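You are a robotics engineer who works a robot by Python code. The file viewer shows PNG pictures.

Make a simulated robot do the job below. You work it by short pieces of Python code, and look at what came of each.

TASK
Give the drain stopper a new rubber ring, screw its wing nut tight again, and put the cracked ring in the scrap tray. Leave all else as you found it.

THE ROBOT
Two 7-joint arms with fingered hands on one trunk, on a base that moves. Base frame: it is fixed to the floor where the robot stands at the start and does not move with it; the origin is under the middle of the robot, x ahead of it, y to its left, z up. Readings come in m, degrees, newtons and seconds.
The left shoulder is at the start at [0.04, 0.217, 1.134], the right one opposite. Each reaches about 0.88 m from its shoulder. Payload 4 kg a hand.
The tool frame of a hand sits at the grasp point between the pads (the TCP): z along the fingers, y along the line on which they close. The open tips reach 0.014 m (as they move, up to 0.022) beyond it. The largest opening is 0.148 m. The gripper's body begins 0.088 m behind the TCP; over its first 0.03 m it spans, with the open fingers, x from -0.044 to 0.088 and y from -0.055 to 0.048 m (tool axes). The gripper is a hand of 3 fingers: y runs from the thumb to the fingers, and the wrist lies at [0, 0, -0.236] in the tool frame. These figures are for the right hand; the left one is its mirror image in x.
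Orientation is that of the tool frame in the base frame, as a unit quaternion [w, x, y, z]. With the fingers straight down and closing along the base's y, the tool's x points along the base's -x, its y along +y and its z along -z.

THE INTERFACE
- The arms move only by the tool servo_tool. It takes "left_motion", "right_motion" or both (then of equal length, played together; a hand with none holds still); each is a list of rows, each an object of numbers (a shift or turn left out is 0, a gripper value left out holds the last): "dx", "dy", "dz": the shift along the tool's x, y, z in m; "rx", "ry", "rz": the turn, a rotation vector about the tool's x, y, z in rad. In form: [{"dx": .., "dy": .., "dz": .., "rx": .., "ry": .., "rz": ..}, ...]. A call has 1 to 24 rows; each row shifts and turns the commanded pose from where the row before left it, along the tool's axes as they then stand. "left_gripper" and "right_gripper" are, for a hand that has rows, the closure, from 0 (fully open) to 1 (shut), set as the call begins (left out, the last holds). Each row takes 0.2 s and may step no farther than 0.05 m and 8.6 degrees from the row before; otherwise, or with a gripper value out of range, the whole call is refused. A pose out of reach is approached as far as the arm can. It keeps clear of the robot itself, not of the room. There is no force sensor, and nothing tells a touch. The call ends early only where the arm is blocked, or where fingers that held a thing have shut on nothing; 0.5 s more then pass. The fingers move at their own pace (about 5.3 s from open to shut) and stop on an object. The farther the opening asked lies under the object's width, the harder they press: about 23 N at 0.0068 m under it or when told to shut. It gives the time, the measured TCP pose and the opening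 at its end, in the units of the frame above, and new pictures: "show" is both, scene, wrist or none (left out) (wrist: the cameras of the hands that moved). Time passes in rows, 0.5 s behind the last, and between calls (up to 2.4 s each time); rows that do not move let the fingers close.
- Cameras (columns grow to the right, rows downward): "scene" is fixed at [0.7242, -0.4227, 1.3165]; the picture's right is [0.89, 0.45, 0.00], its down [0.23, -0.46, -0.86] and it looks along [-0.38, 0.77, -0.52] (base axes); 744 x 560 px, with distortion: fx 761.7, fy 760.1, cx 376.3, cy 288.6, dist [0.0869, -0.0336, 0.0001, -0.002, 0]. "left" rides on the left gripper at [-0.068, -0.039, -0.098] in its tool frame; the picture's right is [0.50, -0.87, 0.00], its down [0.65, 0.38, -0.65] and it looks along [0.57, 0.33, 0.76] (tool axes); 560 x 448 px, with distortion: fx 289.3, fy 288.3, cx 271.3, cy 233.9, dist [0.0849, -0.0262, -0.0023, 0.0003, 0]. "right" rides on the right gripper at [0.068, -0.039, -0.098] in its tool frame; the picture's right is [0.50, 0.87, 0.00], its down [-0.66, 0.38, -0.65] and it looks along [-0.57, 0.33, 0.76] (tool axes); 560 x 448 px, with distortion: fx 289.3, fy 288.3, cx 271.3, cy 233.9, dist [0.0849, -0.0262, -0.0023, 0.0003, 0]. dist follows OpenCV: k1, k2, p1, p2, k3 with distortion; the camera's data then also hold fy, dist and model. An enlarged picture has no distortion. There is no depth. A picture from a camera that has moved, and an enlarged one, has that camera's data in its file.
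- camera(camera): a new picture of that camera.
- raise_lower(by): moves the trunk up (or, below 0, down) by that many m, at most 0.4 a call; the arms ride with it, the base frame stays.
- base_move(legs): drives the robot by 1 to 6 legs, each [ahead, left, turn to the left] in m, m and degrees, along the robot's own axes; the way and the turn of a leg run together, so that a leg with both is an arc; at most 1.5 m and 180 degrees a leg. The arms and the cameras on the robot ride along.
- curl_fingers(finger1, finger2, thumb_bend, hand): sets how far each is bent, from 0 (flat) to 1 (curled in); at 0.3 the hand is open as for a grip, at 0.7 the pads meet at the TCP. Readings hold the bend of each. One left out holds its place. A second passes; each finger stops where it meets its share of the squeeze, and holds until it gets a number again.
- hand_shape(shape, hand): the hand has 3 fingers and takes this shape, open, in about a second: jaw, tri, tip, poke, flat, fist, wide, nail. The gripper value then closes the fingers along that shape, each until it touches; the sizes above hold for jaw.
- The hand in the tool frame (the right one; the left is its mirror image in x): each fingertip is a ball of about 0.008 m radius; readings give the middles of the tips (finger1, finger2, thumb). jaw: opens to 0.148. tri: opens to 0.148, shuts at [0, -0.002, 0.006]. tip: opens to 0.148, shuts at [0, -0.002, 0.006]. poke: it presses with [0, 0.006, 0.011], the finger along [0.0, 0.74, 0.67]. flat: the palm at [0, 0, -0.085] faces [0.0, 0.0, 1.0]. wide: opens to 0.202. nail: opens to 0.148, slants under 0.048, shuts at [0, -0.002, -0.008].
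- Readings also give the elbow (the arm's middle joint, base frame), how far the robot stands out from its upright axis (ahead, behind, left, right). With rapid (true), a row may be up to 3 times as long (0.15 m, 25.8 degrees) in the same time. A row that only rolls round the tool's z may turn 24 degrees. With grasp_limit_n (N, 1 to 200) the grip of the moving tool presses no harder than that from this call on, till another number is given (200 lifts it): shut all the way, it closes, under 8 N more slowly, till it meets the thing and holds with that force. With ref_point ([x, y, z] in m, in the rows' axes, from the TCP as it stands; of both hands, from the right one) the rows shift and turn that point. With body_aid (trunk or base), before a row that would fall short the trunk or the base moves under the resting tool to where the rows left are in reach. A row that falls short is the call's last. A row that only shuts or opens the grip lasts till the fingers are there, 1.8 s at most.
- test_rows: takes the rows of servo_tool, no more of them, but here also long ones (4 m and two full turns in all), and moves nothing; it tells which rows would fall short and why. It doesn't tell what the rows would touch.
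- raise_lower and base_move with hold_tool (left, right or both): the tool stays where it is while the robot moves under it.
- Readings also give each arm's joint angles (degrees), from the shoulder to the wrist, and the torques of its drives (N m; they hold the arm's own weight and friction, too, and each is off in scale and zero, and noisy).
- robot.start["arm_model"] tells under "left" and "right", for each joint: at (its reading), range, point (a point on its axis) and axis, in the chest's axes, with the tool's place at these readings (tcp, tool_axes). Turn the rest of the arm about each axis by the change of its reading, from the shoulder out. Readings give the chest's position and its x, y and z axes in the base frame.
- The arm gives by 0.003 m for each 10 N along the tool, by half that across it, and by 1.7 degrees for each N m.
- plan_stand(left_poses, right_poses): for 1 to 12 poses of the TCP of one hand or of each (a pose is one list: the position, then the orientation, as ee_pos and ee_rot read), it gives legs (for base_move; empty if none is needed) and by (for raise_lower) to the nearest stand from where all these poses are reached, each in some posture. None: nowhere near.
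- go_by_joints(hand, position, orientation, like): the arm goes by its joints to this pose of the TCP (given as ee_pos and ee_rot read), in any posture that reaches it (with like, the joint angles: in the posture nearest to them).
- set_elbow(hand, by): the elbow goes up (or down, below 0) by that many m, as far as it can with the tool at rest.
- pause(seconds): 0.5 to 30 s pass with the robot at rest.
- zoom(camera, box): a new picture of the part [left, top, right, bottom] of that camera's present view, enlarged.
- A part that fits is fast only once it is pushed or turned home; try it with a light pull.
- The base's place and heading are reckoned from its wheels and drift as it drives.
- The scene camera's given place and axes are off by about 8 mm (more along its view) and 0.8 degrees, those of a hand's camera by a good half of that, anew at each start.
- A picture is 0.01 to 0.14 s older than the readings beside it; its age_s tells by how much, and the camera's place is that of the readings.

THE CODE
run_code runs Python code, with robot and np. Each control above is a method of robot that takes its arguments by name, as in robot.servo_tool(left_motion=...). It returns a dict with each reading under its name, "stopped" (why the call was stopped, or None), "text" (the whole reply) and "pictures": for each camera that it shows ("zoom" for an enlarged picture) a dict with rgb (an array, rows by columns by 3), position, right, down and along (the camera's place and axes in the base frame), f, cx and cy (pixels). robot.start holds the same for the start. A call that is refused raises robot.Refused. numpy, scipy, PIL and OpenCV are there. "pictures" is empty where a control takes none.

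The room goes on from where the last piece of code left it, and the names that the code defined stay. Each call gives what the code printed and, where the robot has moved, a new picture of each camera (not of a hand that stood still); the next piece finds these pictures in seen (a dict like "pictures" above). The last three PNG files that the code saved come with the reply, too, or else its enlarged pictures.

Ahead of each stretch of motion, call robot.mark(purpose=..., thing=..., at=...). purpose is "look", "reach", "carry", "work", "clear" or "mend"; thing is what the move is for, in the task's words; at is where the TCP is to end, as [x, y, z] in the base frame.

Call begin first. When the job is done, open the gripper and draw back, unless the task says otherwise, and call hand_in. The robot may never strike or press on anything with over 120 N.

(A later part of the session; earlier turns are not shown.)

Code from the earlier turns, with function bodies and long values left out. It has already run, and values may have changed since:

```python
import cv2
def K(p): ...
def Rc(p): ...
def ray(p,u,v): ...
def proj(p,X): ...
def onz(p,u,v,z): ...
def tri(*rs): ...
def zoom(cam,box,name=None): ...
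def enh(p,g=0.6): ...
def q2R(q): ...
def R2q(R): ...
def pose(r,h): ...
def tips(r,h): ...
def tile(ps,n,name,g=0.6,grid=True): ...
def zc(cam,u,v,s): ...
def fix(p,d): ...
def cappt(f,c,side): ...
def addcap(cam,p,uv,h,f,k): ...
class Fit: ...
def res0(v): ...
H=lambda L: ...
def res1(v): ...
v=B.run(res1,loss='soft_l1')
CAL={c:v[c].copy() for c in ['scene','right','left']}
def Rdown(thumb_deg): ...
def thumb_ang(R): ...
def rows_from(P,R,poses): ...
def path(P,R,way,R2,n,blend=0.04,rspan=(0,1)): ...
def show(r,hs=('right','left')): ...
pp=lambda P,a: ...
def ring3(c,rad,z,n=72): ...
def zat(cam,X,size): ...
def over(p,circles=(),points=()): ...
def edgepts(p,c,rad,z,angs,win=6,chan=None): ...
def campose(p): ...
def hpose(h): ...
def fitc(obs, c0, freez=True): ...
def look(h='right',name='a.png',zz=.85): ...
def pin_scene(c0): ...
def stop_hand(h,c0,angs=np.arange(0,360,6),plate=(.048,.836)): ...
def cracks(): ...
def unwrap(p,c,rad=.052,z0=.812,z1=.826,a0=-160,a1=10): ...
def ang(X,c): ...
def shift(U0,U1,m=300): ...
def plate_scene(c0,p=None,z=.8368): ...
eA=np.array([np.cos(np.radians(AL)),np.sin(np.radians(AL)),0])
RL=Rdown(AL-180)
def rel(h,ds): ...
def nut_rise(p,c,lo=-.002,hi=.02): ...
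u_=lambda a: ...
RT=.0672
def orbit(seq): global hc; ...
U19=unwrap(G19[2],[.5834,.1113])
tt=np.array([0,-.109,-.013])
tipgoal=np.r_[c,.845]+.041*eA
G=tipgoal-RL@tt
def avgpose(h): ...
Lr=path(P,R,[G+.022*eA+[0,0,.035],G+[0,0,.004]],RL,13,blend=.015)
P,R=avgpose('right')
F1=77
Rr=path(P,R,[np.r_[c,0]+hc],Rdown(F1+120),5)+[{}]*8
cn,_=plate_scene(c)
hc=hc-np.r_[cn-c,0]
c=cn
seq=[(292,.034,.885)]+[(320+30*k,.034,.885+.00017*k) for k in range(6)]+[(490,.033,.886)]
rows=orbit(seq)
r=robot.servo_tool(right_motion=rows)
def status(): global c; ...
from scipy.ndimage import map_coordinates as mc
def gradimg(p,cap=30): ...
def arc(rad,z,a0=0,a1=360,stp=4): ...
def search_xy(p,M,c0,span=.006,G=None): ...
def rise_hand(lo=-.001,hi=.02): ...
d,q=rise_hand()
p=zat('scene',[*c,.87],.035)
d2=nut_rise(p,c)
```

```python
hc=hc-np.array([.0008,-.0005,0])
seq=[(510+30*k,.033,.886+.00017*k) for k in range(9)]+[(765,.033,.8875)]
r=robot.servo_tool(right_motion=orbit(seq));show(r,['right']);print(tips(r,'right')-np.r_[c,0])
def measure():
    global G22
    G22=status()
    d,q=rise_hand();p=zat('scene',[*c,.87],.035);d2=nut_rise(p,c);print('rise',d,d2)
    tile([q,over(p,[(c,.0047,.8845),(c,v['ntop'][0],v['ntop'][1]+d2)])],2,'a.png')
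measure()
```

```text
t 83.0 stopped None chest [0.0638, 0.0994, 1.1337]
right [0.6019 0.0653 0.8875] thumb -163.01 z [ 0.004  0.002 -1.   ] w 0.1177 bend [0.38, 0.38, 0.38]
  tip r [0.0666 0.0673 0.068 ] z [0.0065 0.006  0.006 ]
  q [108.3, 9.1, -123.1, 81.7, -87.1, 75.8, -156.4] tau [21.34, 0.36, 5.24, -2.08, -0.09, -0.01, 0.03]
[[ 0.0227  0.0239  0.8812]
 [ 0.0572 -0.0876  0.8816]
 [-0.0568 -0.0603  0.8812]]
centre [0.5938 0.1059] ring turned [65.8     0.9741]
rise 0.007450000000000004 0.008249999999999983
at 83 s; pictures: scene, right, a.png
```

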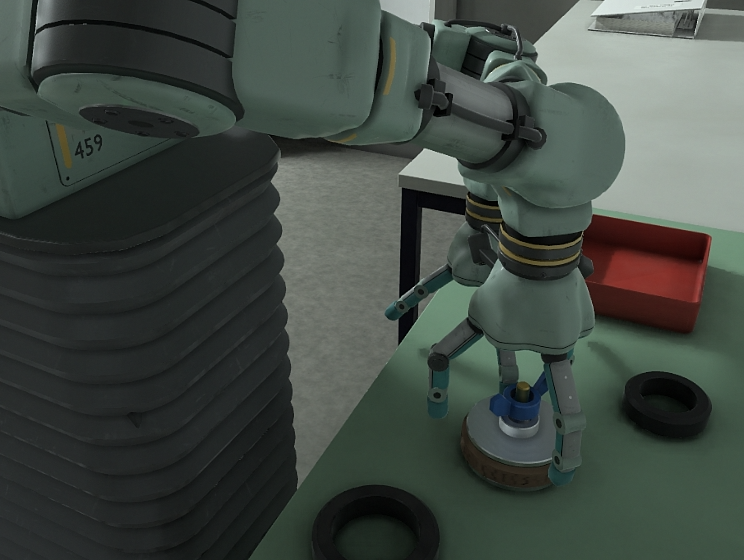

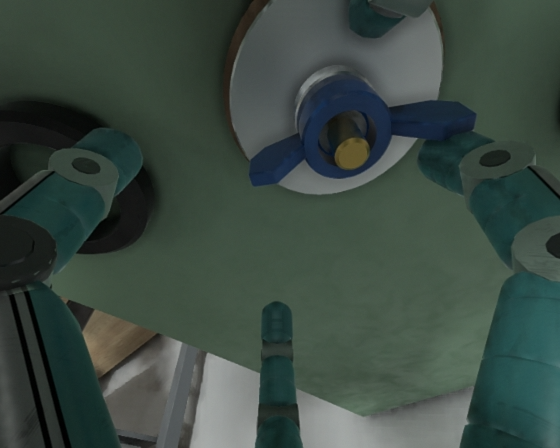

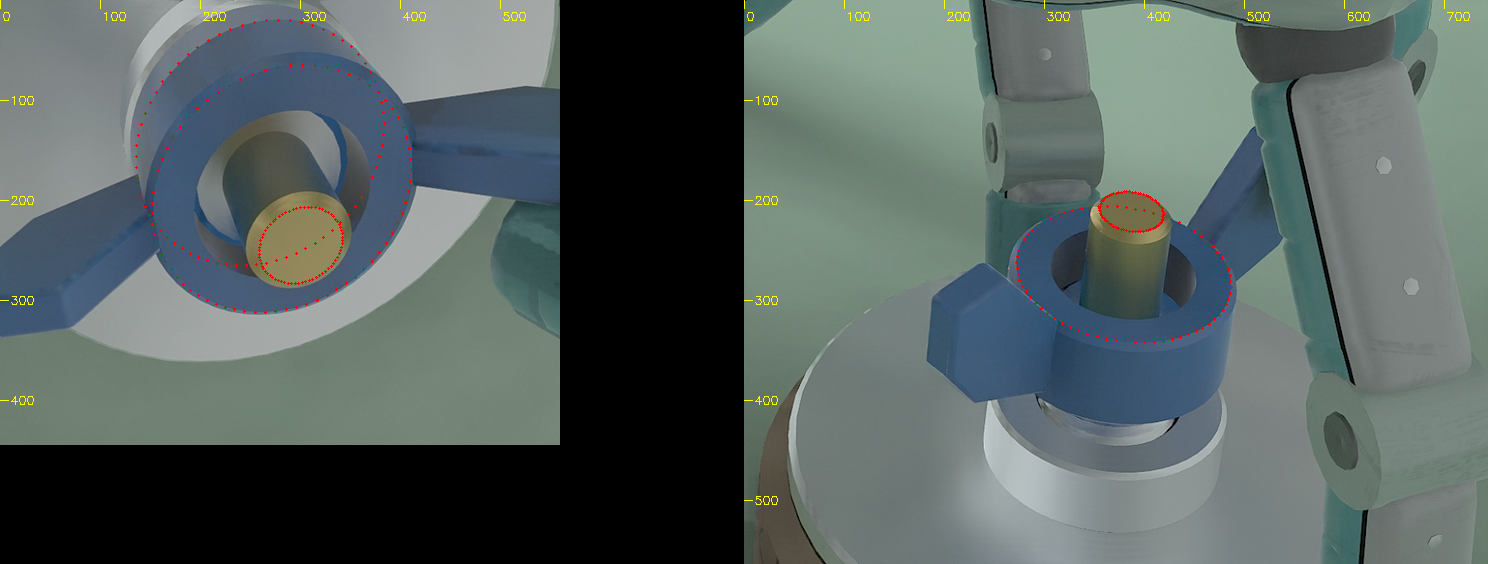

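```python
pr=fix(seen['right'],CAL['right']);wa=ang(onz(pr,474,122,.883),onz(pr,252,178,.883));print('wings',wa)
robot.mark(purpose='reach',thing='wing nut',at=[float(c[0]),float(c[1]),0.872])
Lr=rel('left',[[0,0,.012],[-.003,.005,.014],[-.008,.014,.014],[-.009,.018,.012],[-.007,.015,.008],[-.003,.007,.004]])+[{}]*4
P,R=avgpose('right')
Rr=[{}]*3+path(P,R,[[c[0],c[1]+.001,.872]],Rdown(wa+90),7)
r=robot.servo_tool(left_motion=Lr,right_motion=Rr);show(r)
G23=status()
d,e,q=stop_hand('right',c);print(d,e)
```

```text
wings 61.989219943688006
t 86.1 stopped None chest [0.0648, 0.1005, 1.1342]
right [0.594  0.1072 0.8732] thumb 151.75 z [-0.0021  0.0034 -1.    ] w 0.1177 bend [0.38, 0.38, 0.38]
  tip r [0.0666 0.0673 0.068 ] z [0.0065 0.006  0.006 ]
  q [106.2, 3.5, -122.5, 78.6, -86.7, 75.3, -108.2] tau [20.65, 0.94, 4.98, -1.99, -0.14, -0.03, 0.04]
left [0.4848 0.2908 0.8822] thumb -58.09 z [-0.0014 -0.0025 -1.    ] w 0.2018 bend [0.03, 0.03, 0.0]
  tip r [0.1109 0.1106 0.1079] z [-0.0122 -0.0115 -0.0142]
  q [80.5, 44.1, -79.9, 119.9, -134.5, 118.6, -23.3] tau [15.39, 0.87, 5.8, 1.03, -0.04, -0.03, 0.1]
centre [0.5937 0.106 ] ring turned [66.      0.9459]
[-0.0009 -0.0003 -0.0375] 0.08196580389261549
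at 86 s; pictures: scene, right, left, a.png
```

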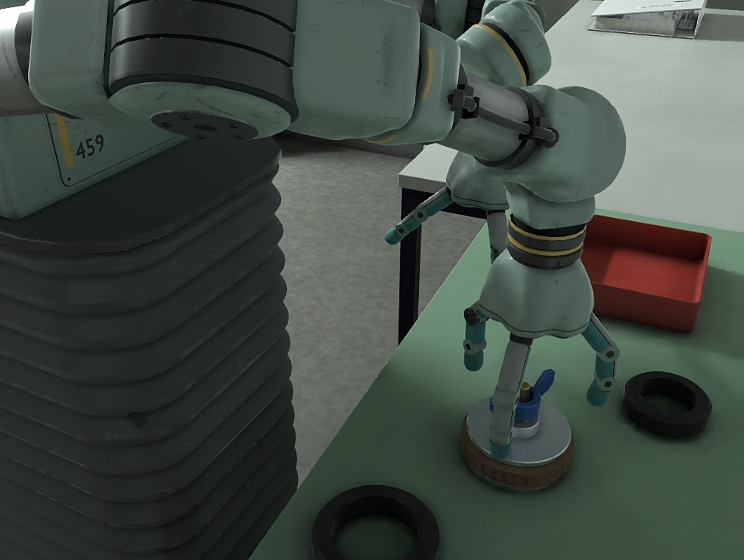

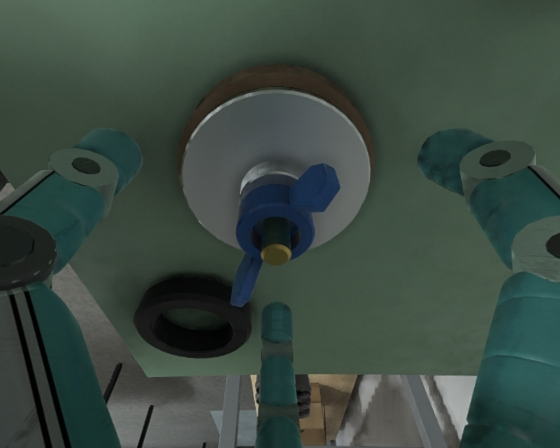

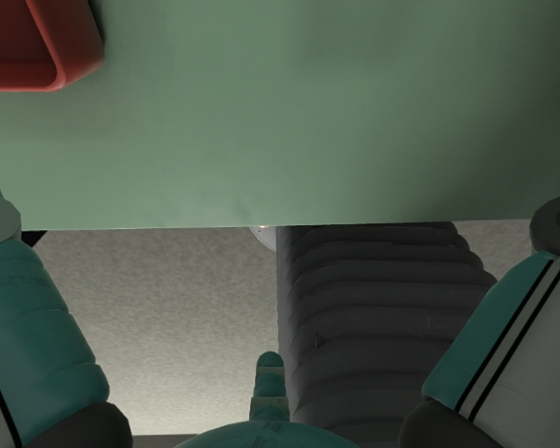

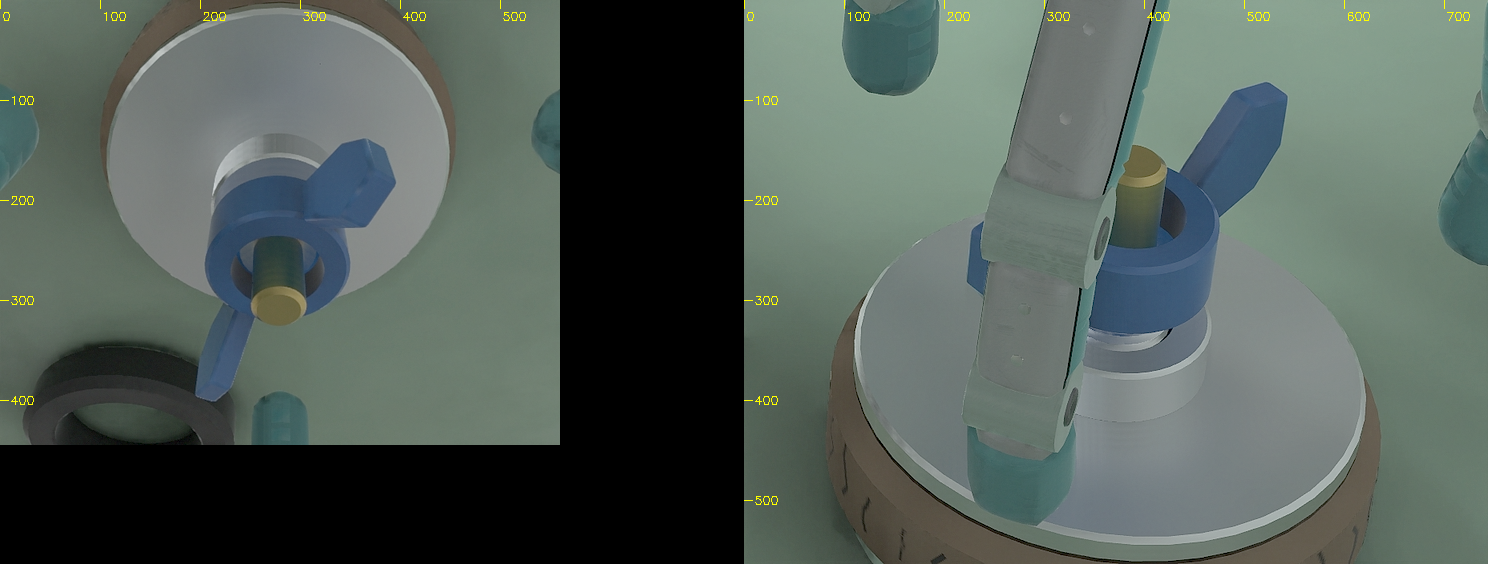

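```python
w1=onz(G23[0],384,178,.884);w2=onz(G23[0],208,397,.884);print('wings',ang(w1,w2))
r=robot.servo_tool(right_motion=rel('right',[[-.0007,-.0003,-.001]]),right_gripper=1.0)
r=robot.hand_shape(shape='jaw',hand='left')
r=robot.servo_tool(left_motion=[{}],left_gripper=0.58);show(r)
G24=status()
d,e,q=stop_hand('right',c,np.arange(-10,200,5));print(d,e)
NUT0=zat('right',[*c,.875],.035);DN0=d;rN=r
tile([NUT0,G24[1]],2,'a.png')
```

```text
wings 62.885059839113104
t 91.1 stopped None chest [0.0647, 0.1001, 1.1342]
right [0.5934 0.107  0.8713] thumb 151.75 z [-0.0021  0.0034 -1.    ] w 0.0297 bend [0.62, 0.64, 0.62]
  tip r [0.0233 0.0197 0.022 ] z [0.0051 0.0054 0.0045]
  q [106.2, 3.5, -122.5, 78.8, -86.8, 75.2, -108.0] tau [21.44, -0.2, 5.98, -2.46, -0.06, -0.32, 0.08]
left [0.4848 0.2908 0.8822] thumb -58.09 z [-0.0014 -0.0025 -1.    ] w 0.063 bend [0.53, 0.53, 0.53]
  tip r [0.0386 0.038  0.0398] z [0.006  0.0059 0.0057]
  q [80.5, 44.1, -79.9, 119.9, -134.5, 118.6, -23.3] tau [15.31, 0.71, 5.78, 0.82, -0.02, 0.04, 0.11]
centre [0.5943 0.1069] ring turned [65.8     0.9673]
[ 0.0012  0.0002 -0.035 ] 0.251558383798204
at 91 s; pictures: scene, right, left, a.png
```

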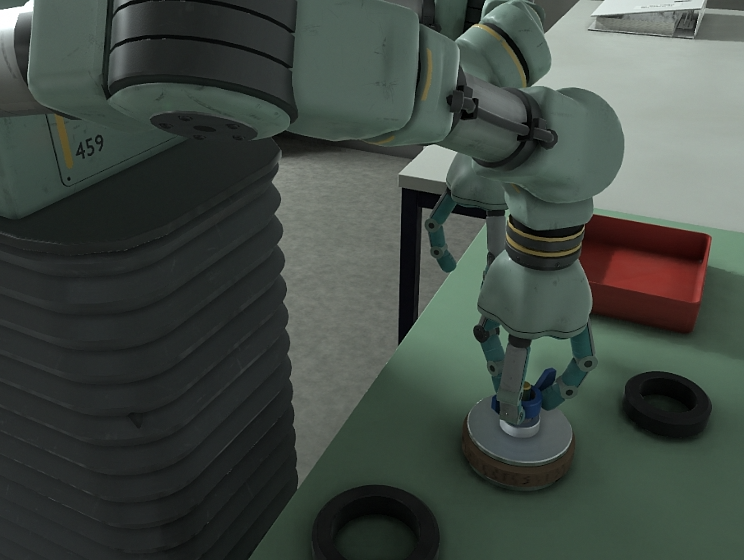

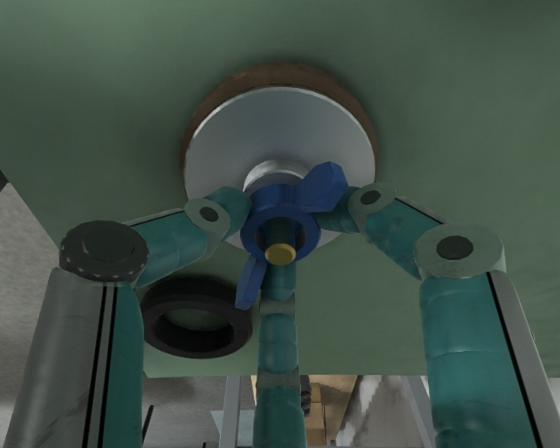

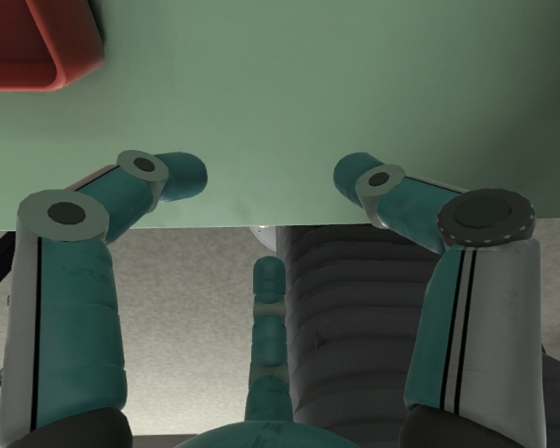

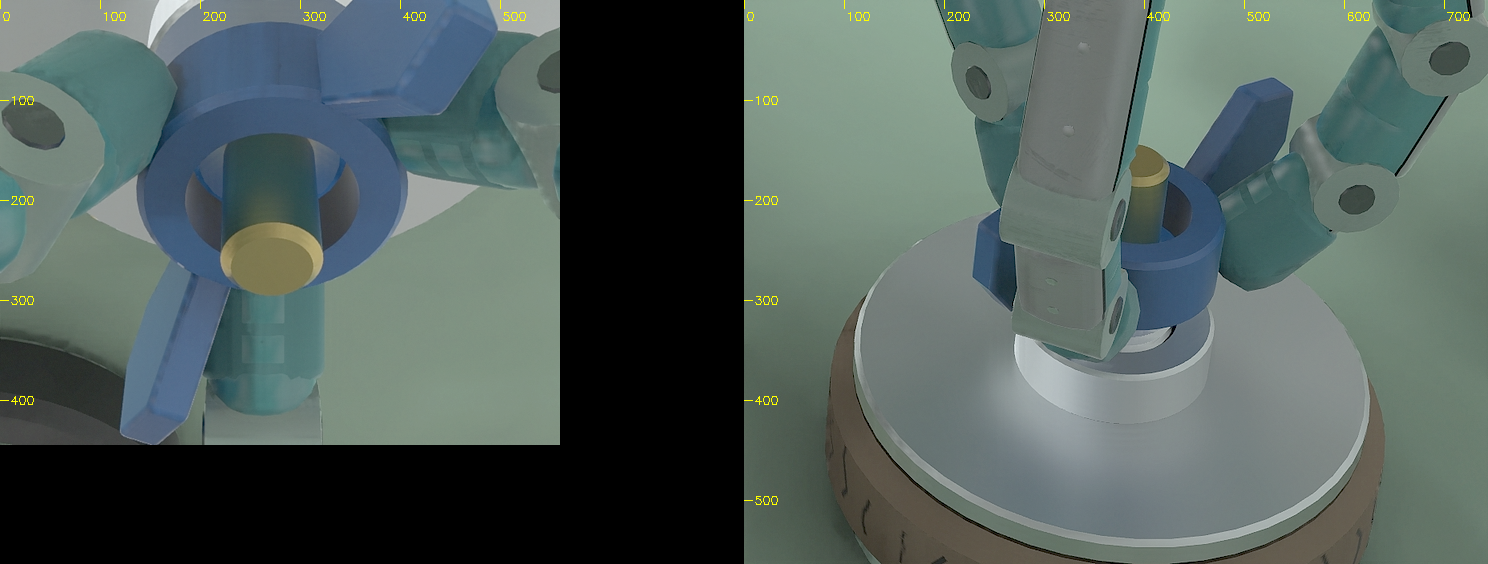

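```python
WAIT=np.array([.42,-.25,.95])
robot.mark(purpose='carry',thing='wing nut',at=[float(x) for x in WAIT])
r=robot.servo_tool(right_motion=rel('right',[[0,0,.003],[0,0,.004],[0,0,.005]]));show(r,['right'])
G25=status()
```

```text
t 92.2 stopped None chest [0.0648, 0.1004, 1.1343]
right [0.5946 0.1072 0.8834] thumb 151.75 z [-0.0021  0.0034 -1.    ] w 0.0297 bend [0.62, 0.64, 0.62]
  tip r [0.0225 0.0197 0.022 ] z [0.0053 0.0054 0.0045]
  q [107.4, 3.7, -122.0, 78.9, -86.2, 76.3, -108.8] tau [21.43, 0.82, 5.27, -2.14, -0.07, 0.06, 0.1]
centre [0.5944 0.1071] ring turned [65.8     0.9446]
at 92 s; pictures: scene, right, a.png
```

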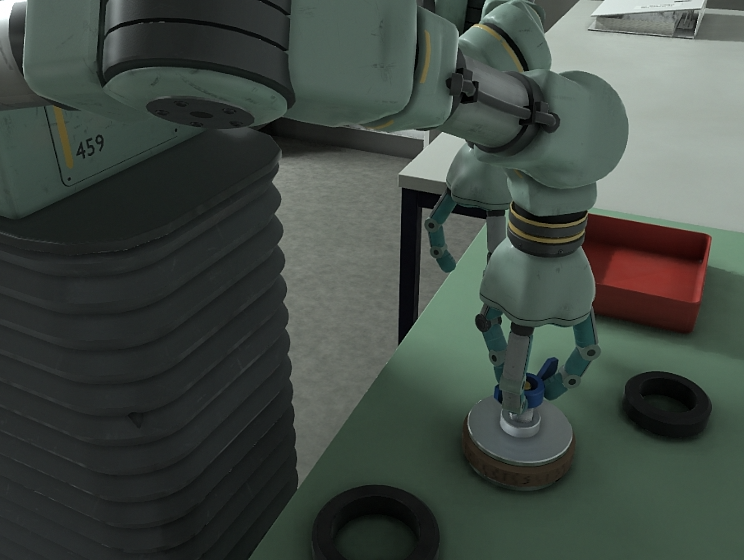

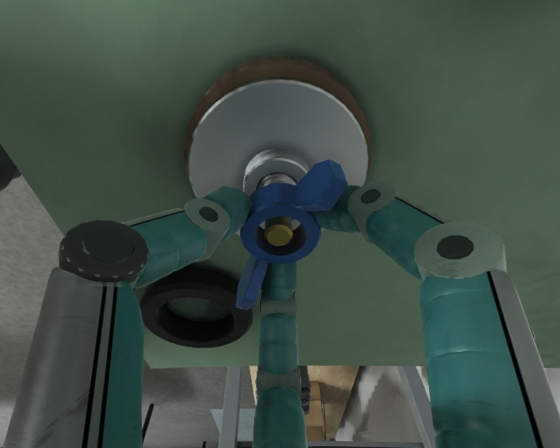

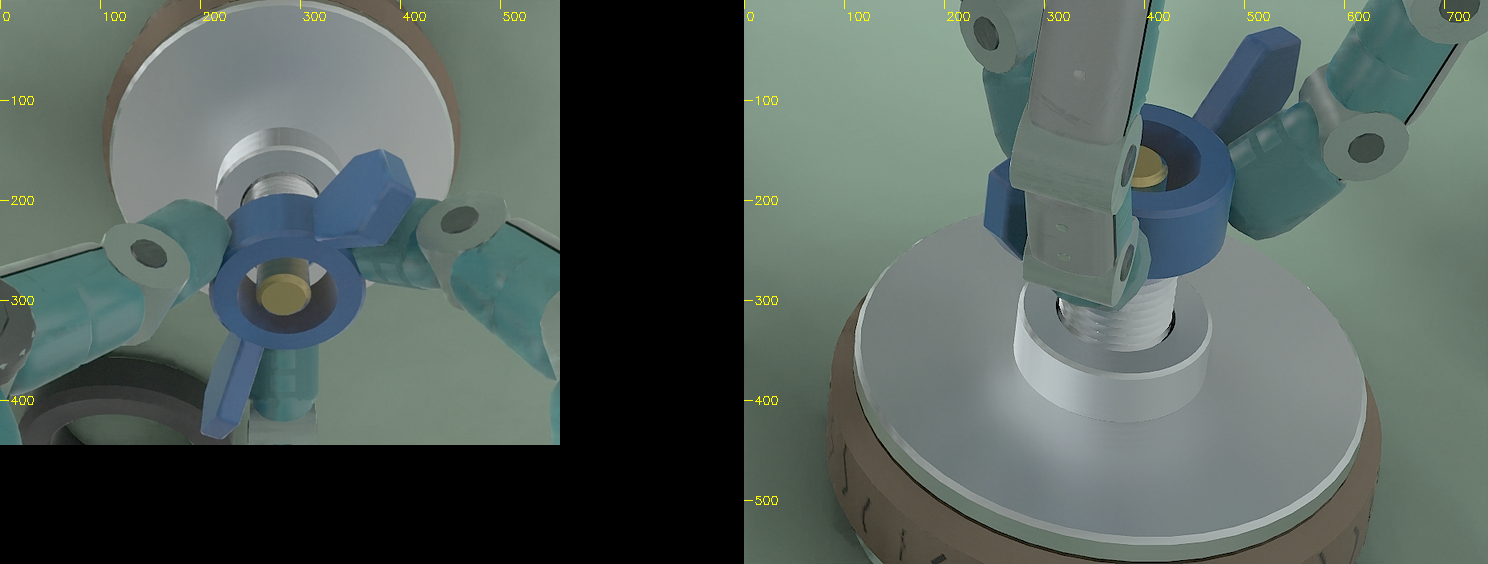

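```python
P,R=avgpose('right')
Rr=path(P,R,[[P[0],P[1],.935],WAIT],Rdown(190),16,blend=.028,rspan=(.15,1))+[{}]*3
P,R=avgpose('left');RP=Rdown(-15)
Lr=[{}]*5+path(P,R,[[.53,.215,.925],[c[0],c[1]+.001,.925],[c[0],c[1]+.001,.868]],RP,14,blend=.022,rspan=(0,.8))
t=robot.test_rows(left_motion=Lr,right_motion=Rr)['text'];print(t)
if 'every row is in reach' in t:
    robot.mark(purpose='reach',thing='top plate of the drain stopper',at=[float(c[0]),float(c[1]),0.852])
    r=robot.servo_tool(left_motion=Lr,right_motion=Rr);show(r)
    c,_=plate_scene(c);print(c)
    d,e,q=stop_hand('left',c);print(d,e)
    tile([q,over(zat('scene',[*c,.855],.07),[],tips(r,'left'))],2,'a.png')
```

```text
every row is in reach
left fingertips at the last pose, as now bent (base frame): [[0.583, 0.146, 0.862], [0.566, 0.08, 0.862], [0.632, 0.098, 0.862]]
right fingertips at the last pose, as now bent (base frame): [[0.427, -0.23, 0.945], [0.433, -0.266, 0.945], [0.398, -0.255, 0.945]]
t 97.2 stopped None chest [0.0655, 0.0979, 1.1337]
right [ 0.4199 -0.2507  0.95  ] thumb -170.02 z [ 0.0002 -0.0028 -1.    ] w 0.0297 bend [0.62, 0.64, 0.62]
  tip r [0.0225 0.0197 0.0221] z [0.0053 0.0054 0.0065]
  q [130.1, 69.9, -127.3, 127.9, -110.3, 99.8, -167.5] tau [10.04, -8.49, 5.89, -1.32, -0.04, -0.05, 0.07]
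left [0.5948 0.1084 0.8678] thumb -15.11 z [ 0.  0. -1.] w 0.0628 bend [0.53, 0.53, 0.53]
  tip r [0.039  0.0391 0.0394] z [0.0058 0.0061 0.0061]
  q [79.8, 10.8, -78.7, 80.7, -142.8, 120.2, 12.0] tau [19.66, -0.86, 5.82, 1.84, 0.0, 0.04, 0.14]
[0.5946 0.107 ]
[ 0.001  -0.0037 -0.0312] 0.46516039171174556
at 97 s; pictures: scene, right, left, a.png
```

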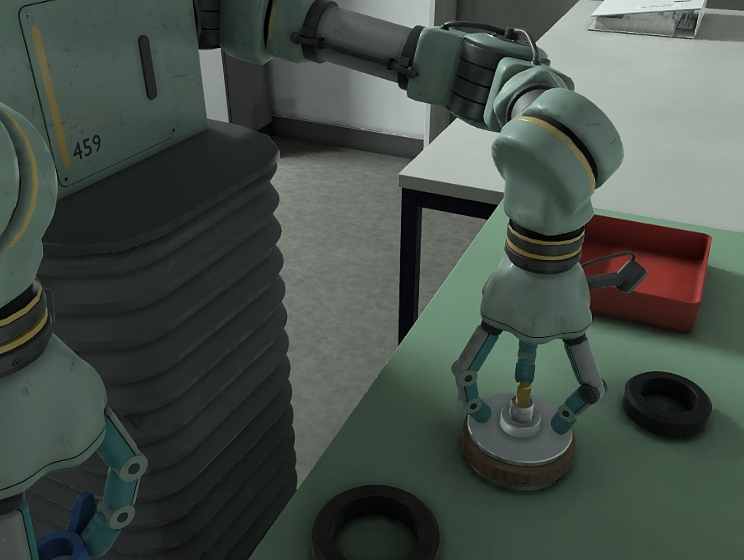

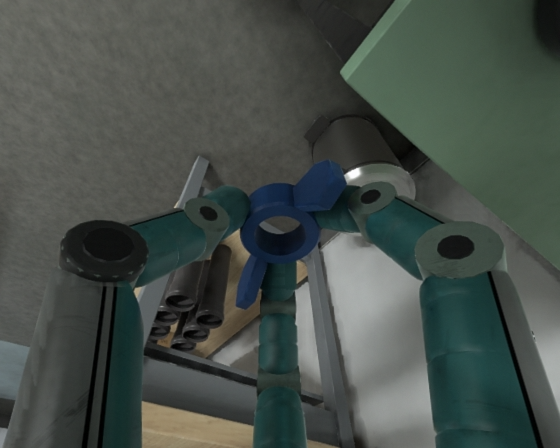

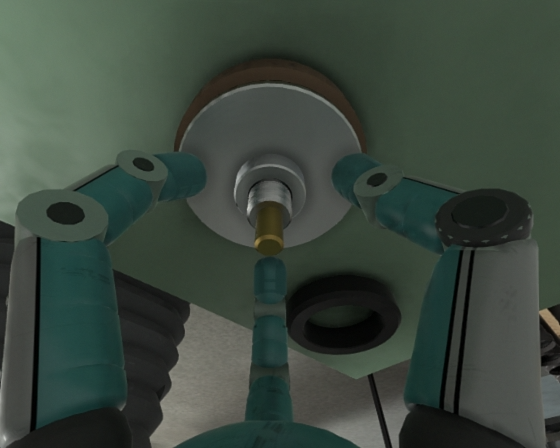

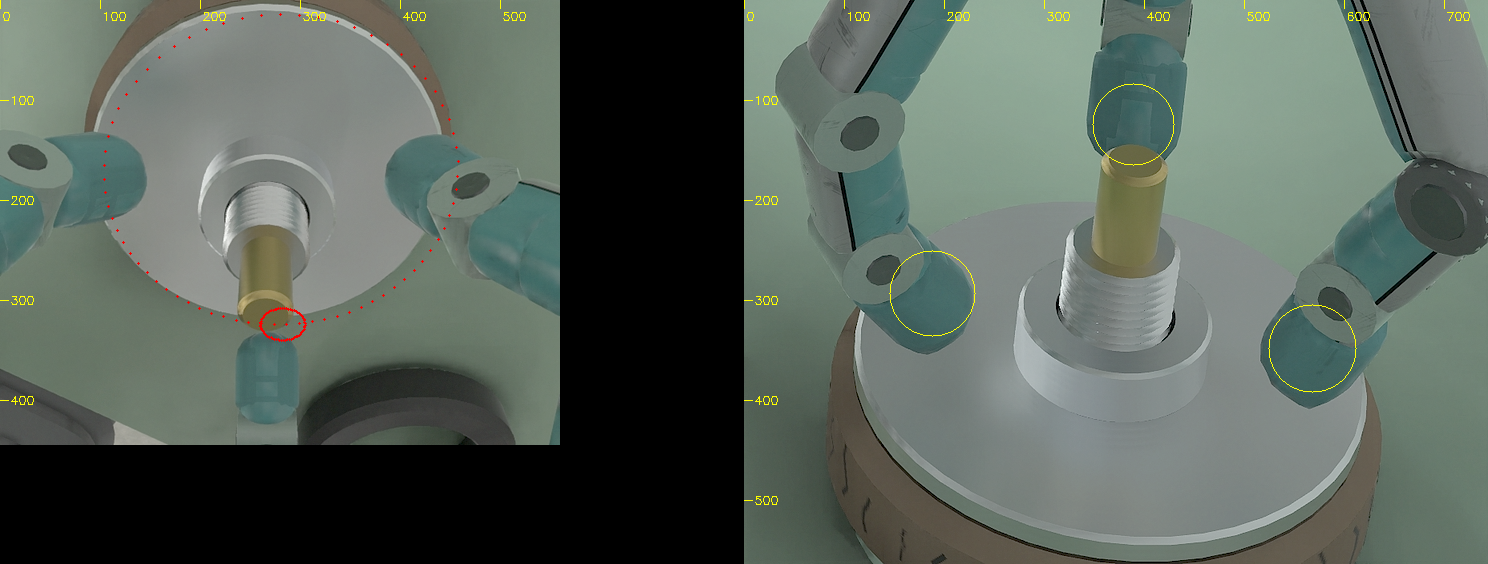

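```python
def stop_hand(h,c0,angs=np.arange(0,360,6),plate=(.048,.836)):
    p=zat(h,[*c0[:2],.845],.08);a=ang(p['position'],c0)
    cc=search_xy(p,np.vstack([arc(.0047,.8845,stp=8),arc(*plate)]),c0,.007);cc=np.r_[cc,0]
    for win in (4,3,3):
        E=edgepts(p,cc,plate[0],plate[1]+cc[2],angs,win)
        cc,e=fitc([(p,E,*plate)],cc)
    P,R=campose(p);q=over(p,[(cc,plate[0],plate[1]+cc[2]),(cc,.0047,.8845+cc[2])])
    return np.r_[cc[:2],plate[1]+cc[2]]-P,e,q
d,e,q=stop_hand('left',c);print(d,e)
PLATE_HOME=zat('scene',[*c,.845],.065);cH=c.copy()
tile([q,over(PLATE_HOME,[(c,*v['ptop']),(c,*v['htop']),(c,.011,.8487),(c,.010,.8635)])],2,'a.png')
```

```text
[-0.0004  0.0001 -0.033 ] 0.09813307918991877
at 97 s; pictures: a.png
```

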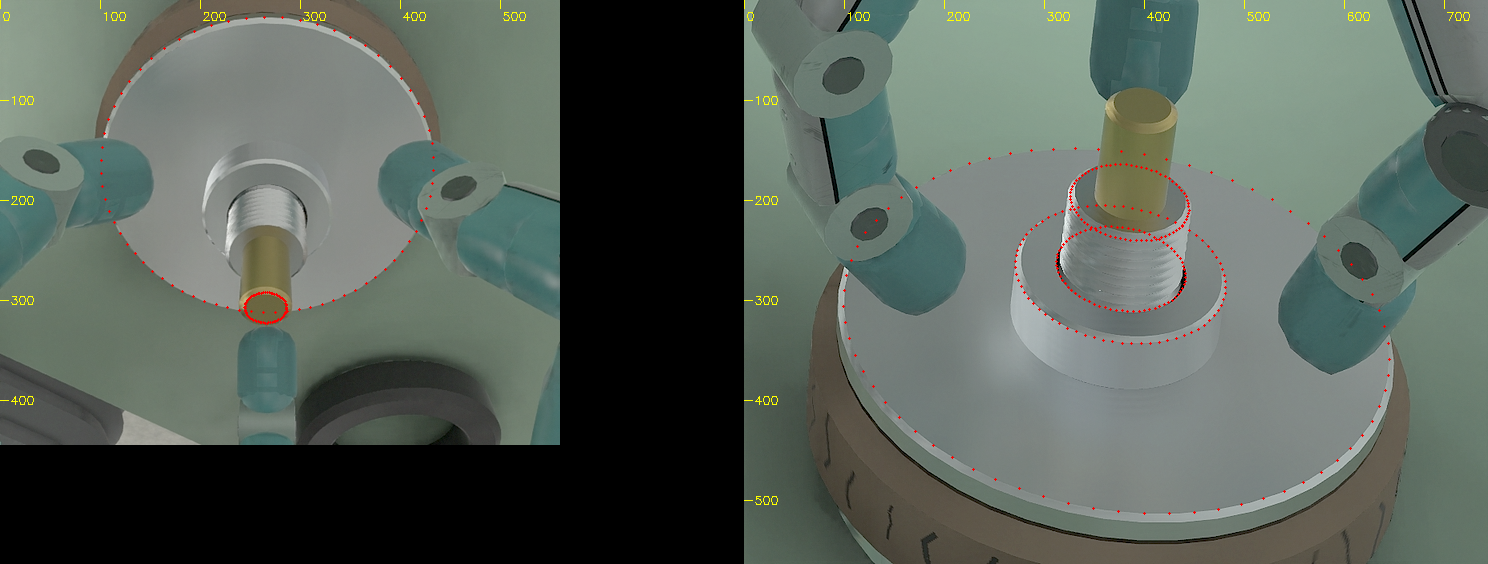

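```python
r=robot.servo_tool(left_motion=rel('left',[[-.0002,0,-.006],[-.0002,0,-.007],[0,0,-.004]]),left_gripper=0.64)
r=robot.servo_tool(left_motion=[{}],left_gripper=1.0,grasp_limit_n=15);show(r,['left'])
c2,_=plate_scene(c);print(c2)
d,e,q=stop_hand('left',c,np.arange(-30,120,4));print(d,e);DP0=d
tile([q,over(zat('scene',[*c,.85],.07),[(c,*v['ptop'])],tips(r,'left'))],2,'a.png')
```

```text
t 99.9 stopped None chest [0.0656, 0.0977, 1.1337]
left [0.593  0.1082 0.8497] thumb -15.02 z [ 0.0016  0.0012 -1.    ] w 0.033 bend [0.62, 0.63, 0.61]
  tip r [0.023  0.0223 0.0223] z [0.0039 0.0045 0.0049]
  q [78.1, 10.7, -79.1, 80.3, -143.4, 118.6, 12.6] tau [19.7, -0.87, 6.12, 2.12, -0.02, 0.02, 0.08]
[0.5943 0.1071]
[ 0.0019  0.0024 -0.0083] 0.2308000370563751
at 100 s; pictures: scene, left, a.png
```

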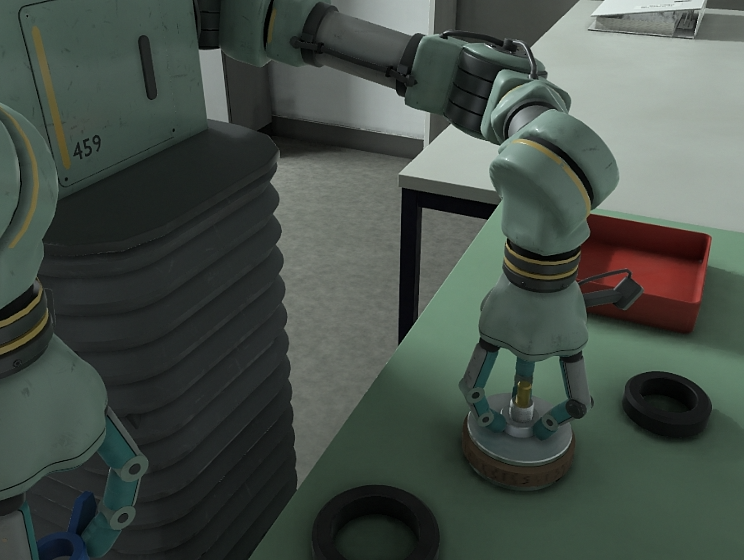

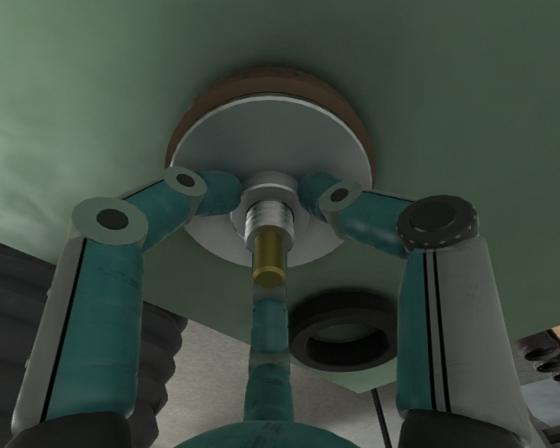

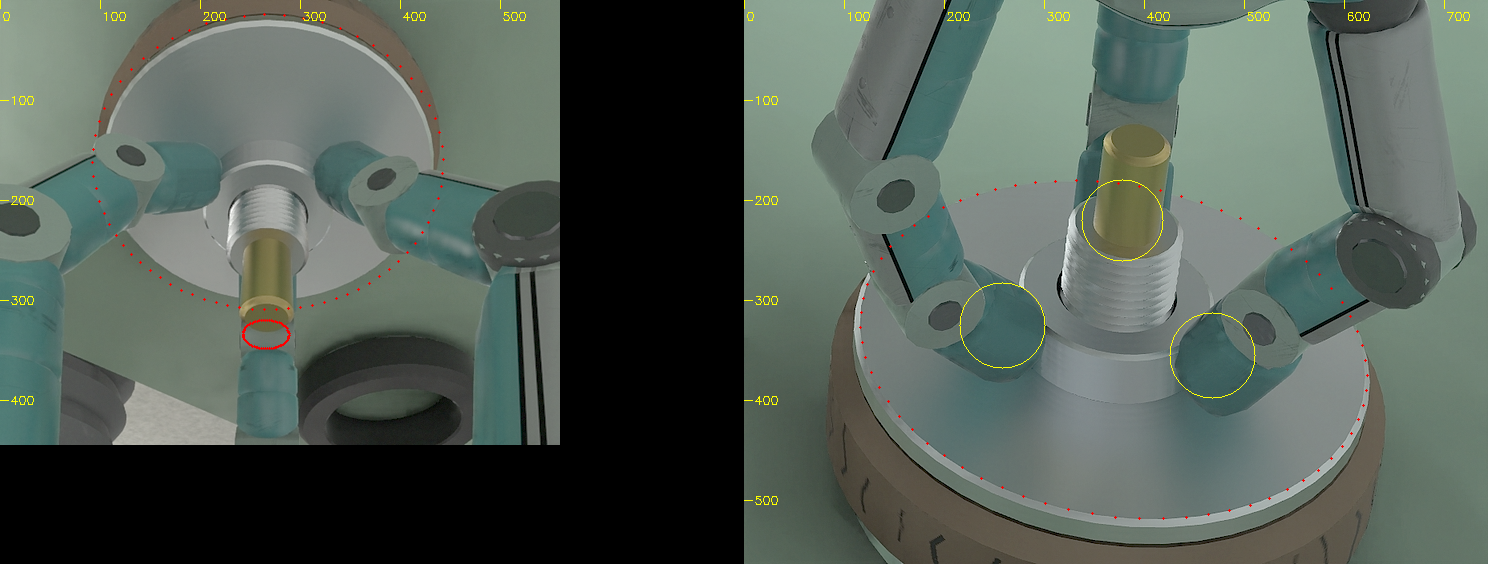

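```python
PARK=np.array([.555,.25]);ZP=0.8505
robot.mark(purpose='carry',thing='top plate of the drain stopper',at=[float(PARK[0]),float(PARK[1]),ZP-.029])
LP0=fix(seen['left'],CAL['left']);rP0=r
r=robot.servo_tool(left_motion=rel('left',[[0,0,.003],[0,0,.005],[0,0,.008],[0,0,.010],[0,0,.010],[0,0,.006]]));show(r,['left'])
c2,_=plate_scene(c,z=None);print(c2)
tile([zat('left',[*c,.88],.08),zat('scene',[*c,.85],.08)],2,'a.png')
```

```text
t 101.5 stopped None chest [0.0656, 0.0977, 1.1337]
left [0.5929 0.1081 0.8916] thumb -15.11 z [ 0.  0. -1.] w 0.0329 bend [0.62, 0.63, 0.61]
  tip r [0.023  0.0223 0.0223] z [0.0039 0.0045 0.0049]
  q [82.8, 10.8, -78.8, 81.1, -140.8, 121.8, 11.9] tau [20.91, -1.2, 6.15, 1.68, 0.05, 0.1, 0.14]
[0.5904 0.1122]
at 102 s; pictures: scene, left, a.png
```

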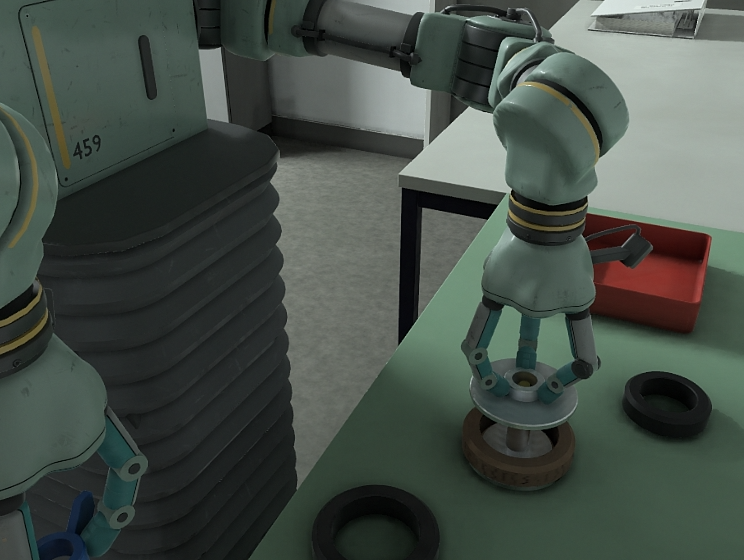

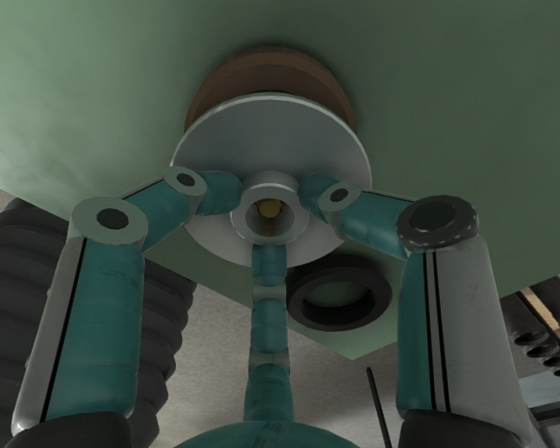

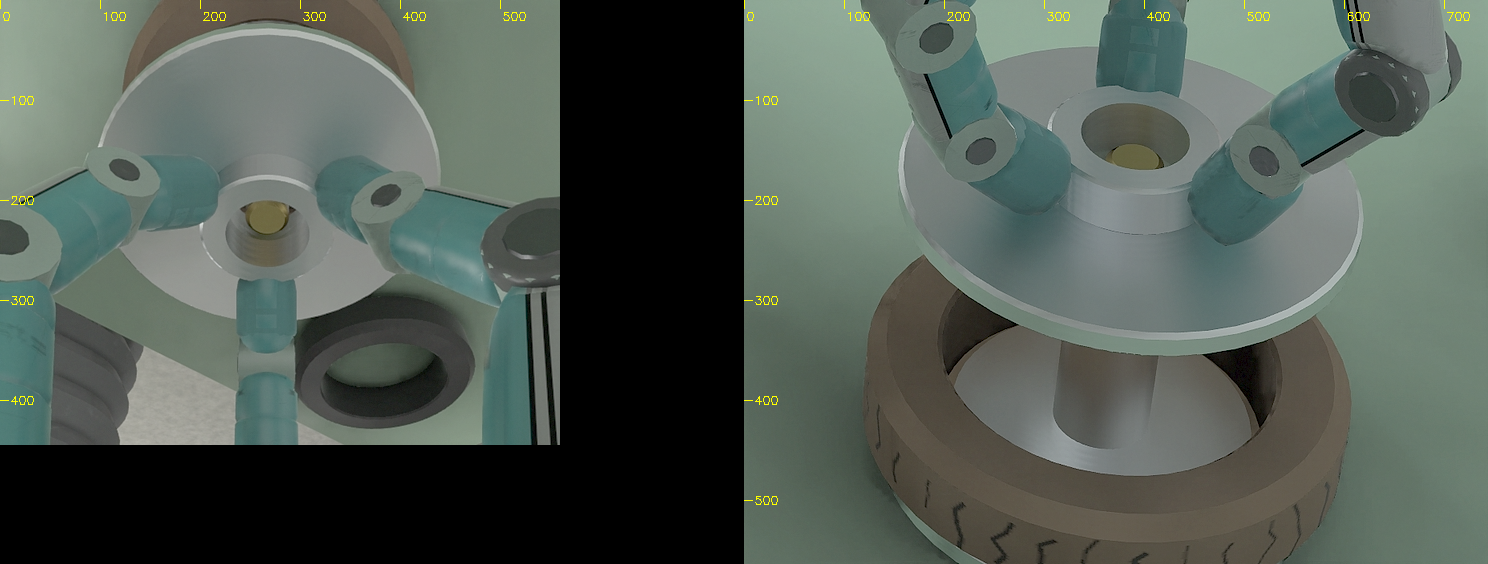

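```python
p=zat('left',[*c,.885],.03);P,R=campose(p)
cc=search_xy(p,np.vstack([arc(.011,.8907),arc(.017,.8907)]),c,.005);print(cc,cc-P[:2])
p2=zat('scene',[*c,.82],.06)
tile([over(p,[(cc,.011,.8907),(cc,.011,.8727)]),over(p2,[(c,.034,.816),(c,.010,.816),(c,*v['rtop']),(c,*v['bbot'])])],2,'a.png')
```

```text
[0.5941 0.1119] [0.0004 0.0007]
at 102 s; pictures: a.png
```

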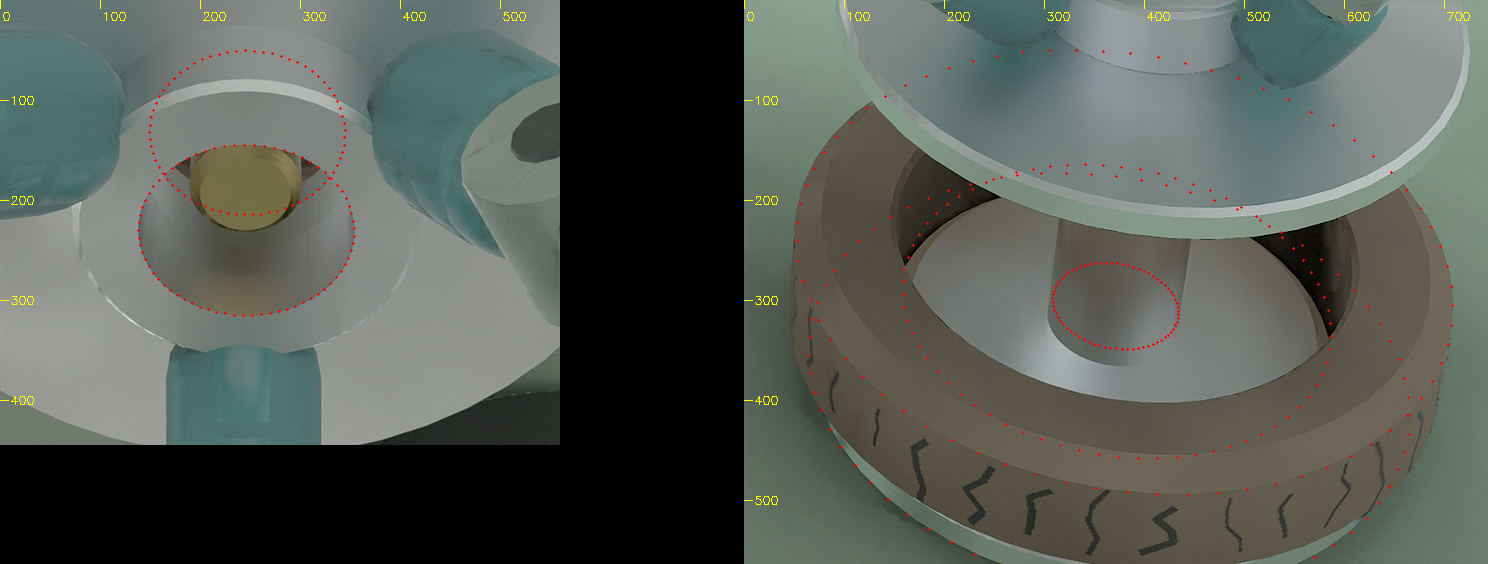

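```python
P,R=avgpose('left');print(P)
zd=P[2]-.042-.0295
rows=path(P,R,[[P[0],P[1],.935],[*PARK,.915],[*PARK,zd+.004]],RP,14,blend=.025)+[{'dz':.0025},{'dz':.0015}]
r=robot.servo_tool(left_motion=rows);show(r,['left'])
p=zat('scene',[*PARK,.815],.07);cp=search_xy(p,np.vstack([arc(.047,.8078),arc(.0479,.8022,-140,-20)]),PARK,.008);print(cp)
tile([zat('left',[*PARK,.815],.08),over(p,[(cp,.047,.8078)])],2,'a.png')
```

```text
[0.5933 0.1097 0.892 ]
t 104.9 stopped None chest [0.0642, 0.0989, 1.134]
left [0.5547 0.2482 0.8264] thumb -14.63 z [ 0.0048  0.0037 -1.    ] w 0.0328 bend [0.62, 0.63, 0.61]
  tip r [0.023  0.0223 0.0223] z [0.0039 0.0045 0.0049]
  q [73.4, 32.9, -78.7, 100.9, -142.5, 116.0, 12.7] tau [14.87, 0.25, 4.58, 1.1, -0.19, -0.38, 0.04]
[0.554  0.2536]
at 105 s; pictures: scene, left, a.png
```

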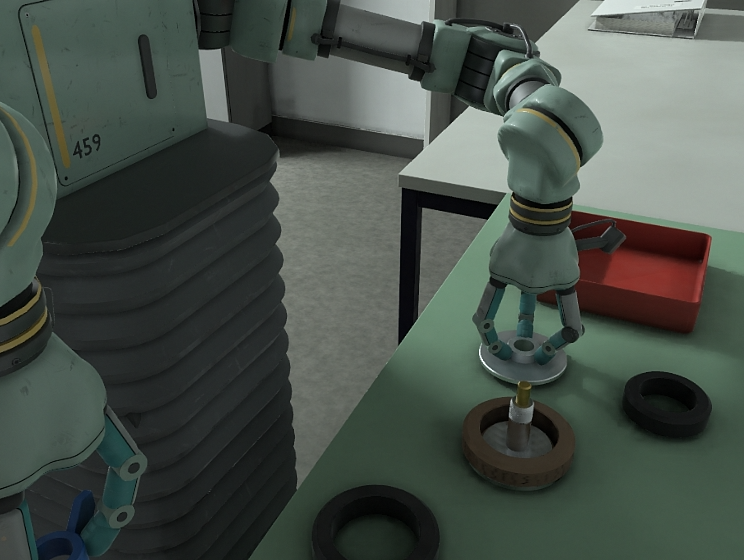

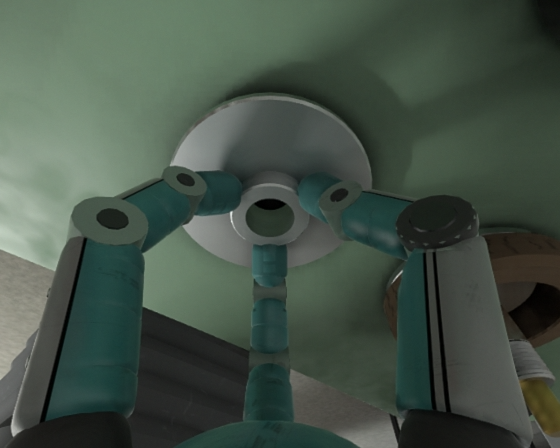

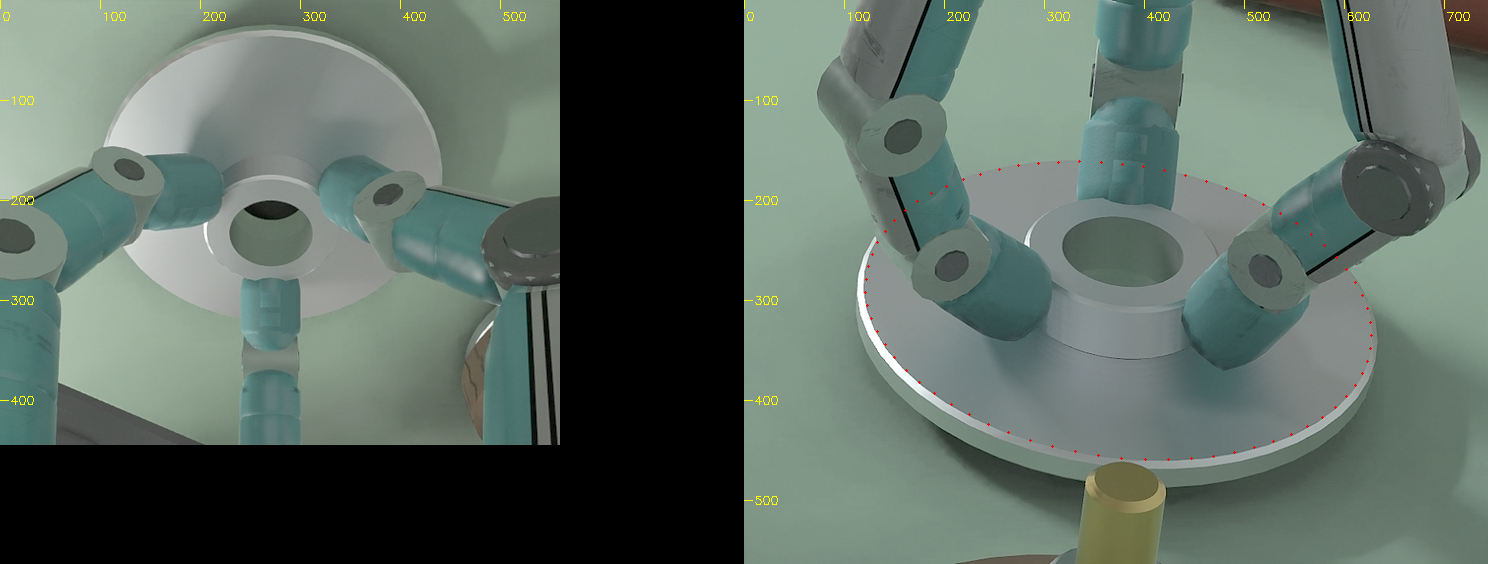

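```python
robot.mark(purpose='clear',thing='top plate of the drain stopper',at=[float(PARK[0]),float(PARK[1]),.90])
r=robot.servo_tool(left_motion=[{'dz':-.004},{}],left_gripper=0.15);show(r,['left']);PPARK,RPARK=avgpose('left')
robot.mark(purpose='reach',thing='cracked ring',at=[float(c[0]),float(c[1]),.826])
P,R=avgpose('left')
if r['left_grip_width']>.042:
    rows=path(P,R,[[P[0],P[1],.925],[c[0],c[1]+.0015,.925],[c[0],c[1]+.0015,.850]],RP,16,blend=.035)
    r=robot.servo_tool(left_motion=rows);show(r,['left'])
    c,e,p=pin_scene(c);print(c)
    pl=zat('left',[*c,.84],.085);cc=search_xy(pl,np.vstack([arc(.0047,.8845,stp=8),arc(*v['rtop'])]),c,.007);print(cc-campose(pl)[0][:2])
    tile([over(pl,[(cc,.0047,.8845),(cc,*v['rtop'])]),over(zat('scene',[*c,.83],.09),[(c,*v['rtop'])],tips(r,'left'))],2,'a.png')
```

```text
t 105.8 stopped None chest [0.0643, 0.098, 1.1337]
left [0.5561 0.2488 0.826 ] thumb -14.63 z [ 0.0048  0.0037 -1.    ] w 0.0519 bend [0.57, 0.58, 0.55]
  tip r [0.0328 0.0321 0.0344] z [0.0052 0.0047 0.0065]
  q [73.5, 32.9, -78.7, 100.9, -142.4, 116.0, 12.7] tau [16.78, 1.18, 5.4, 1.89, 0.07, 0.1, 0.05]
t 109.9 stopped None chest [0.0644, 0.0978, 1.1336]
left [0.5934 0.106  0.8486] thumb -15.11 z [-0.0012  0.0016 -1.    ] w 0.1275 bend [0.36, 0.36, 0.35]
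  tip r [0.071  0.0713 0.0719] z [0.006  0.0049 0.0061]
  q [78.8, 10.5, -80.2, 80.0, -141.8, 117.5, 13.4] tau [19.65, -0.47, 5.92, 2.05, -0.01, 0.02, 0.13]
[0.5946 0.1071]
[0.0004 0.0021]
at 110 s; pictures: scene, left, a.png
```

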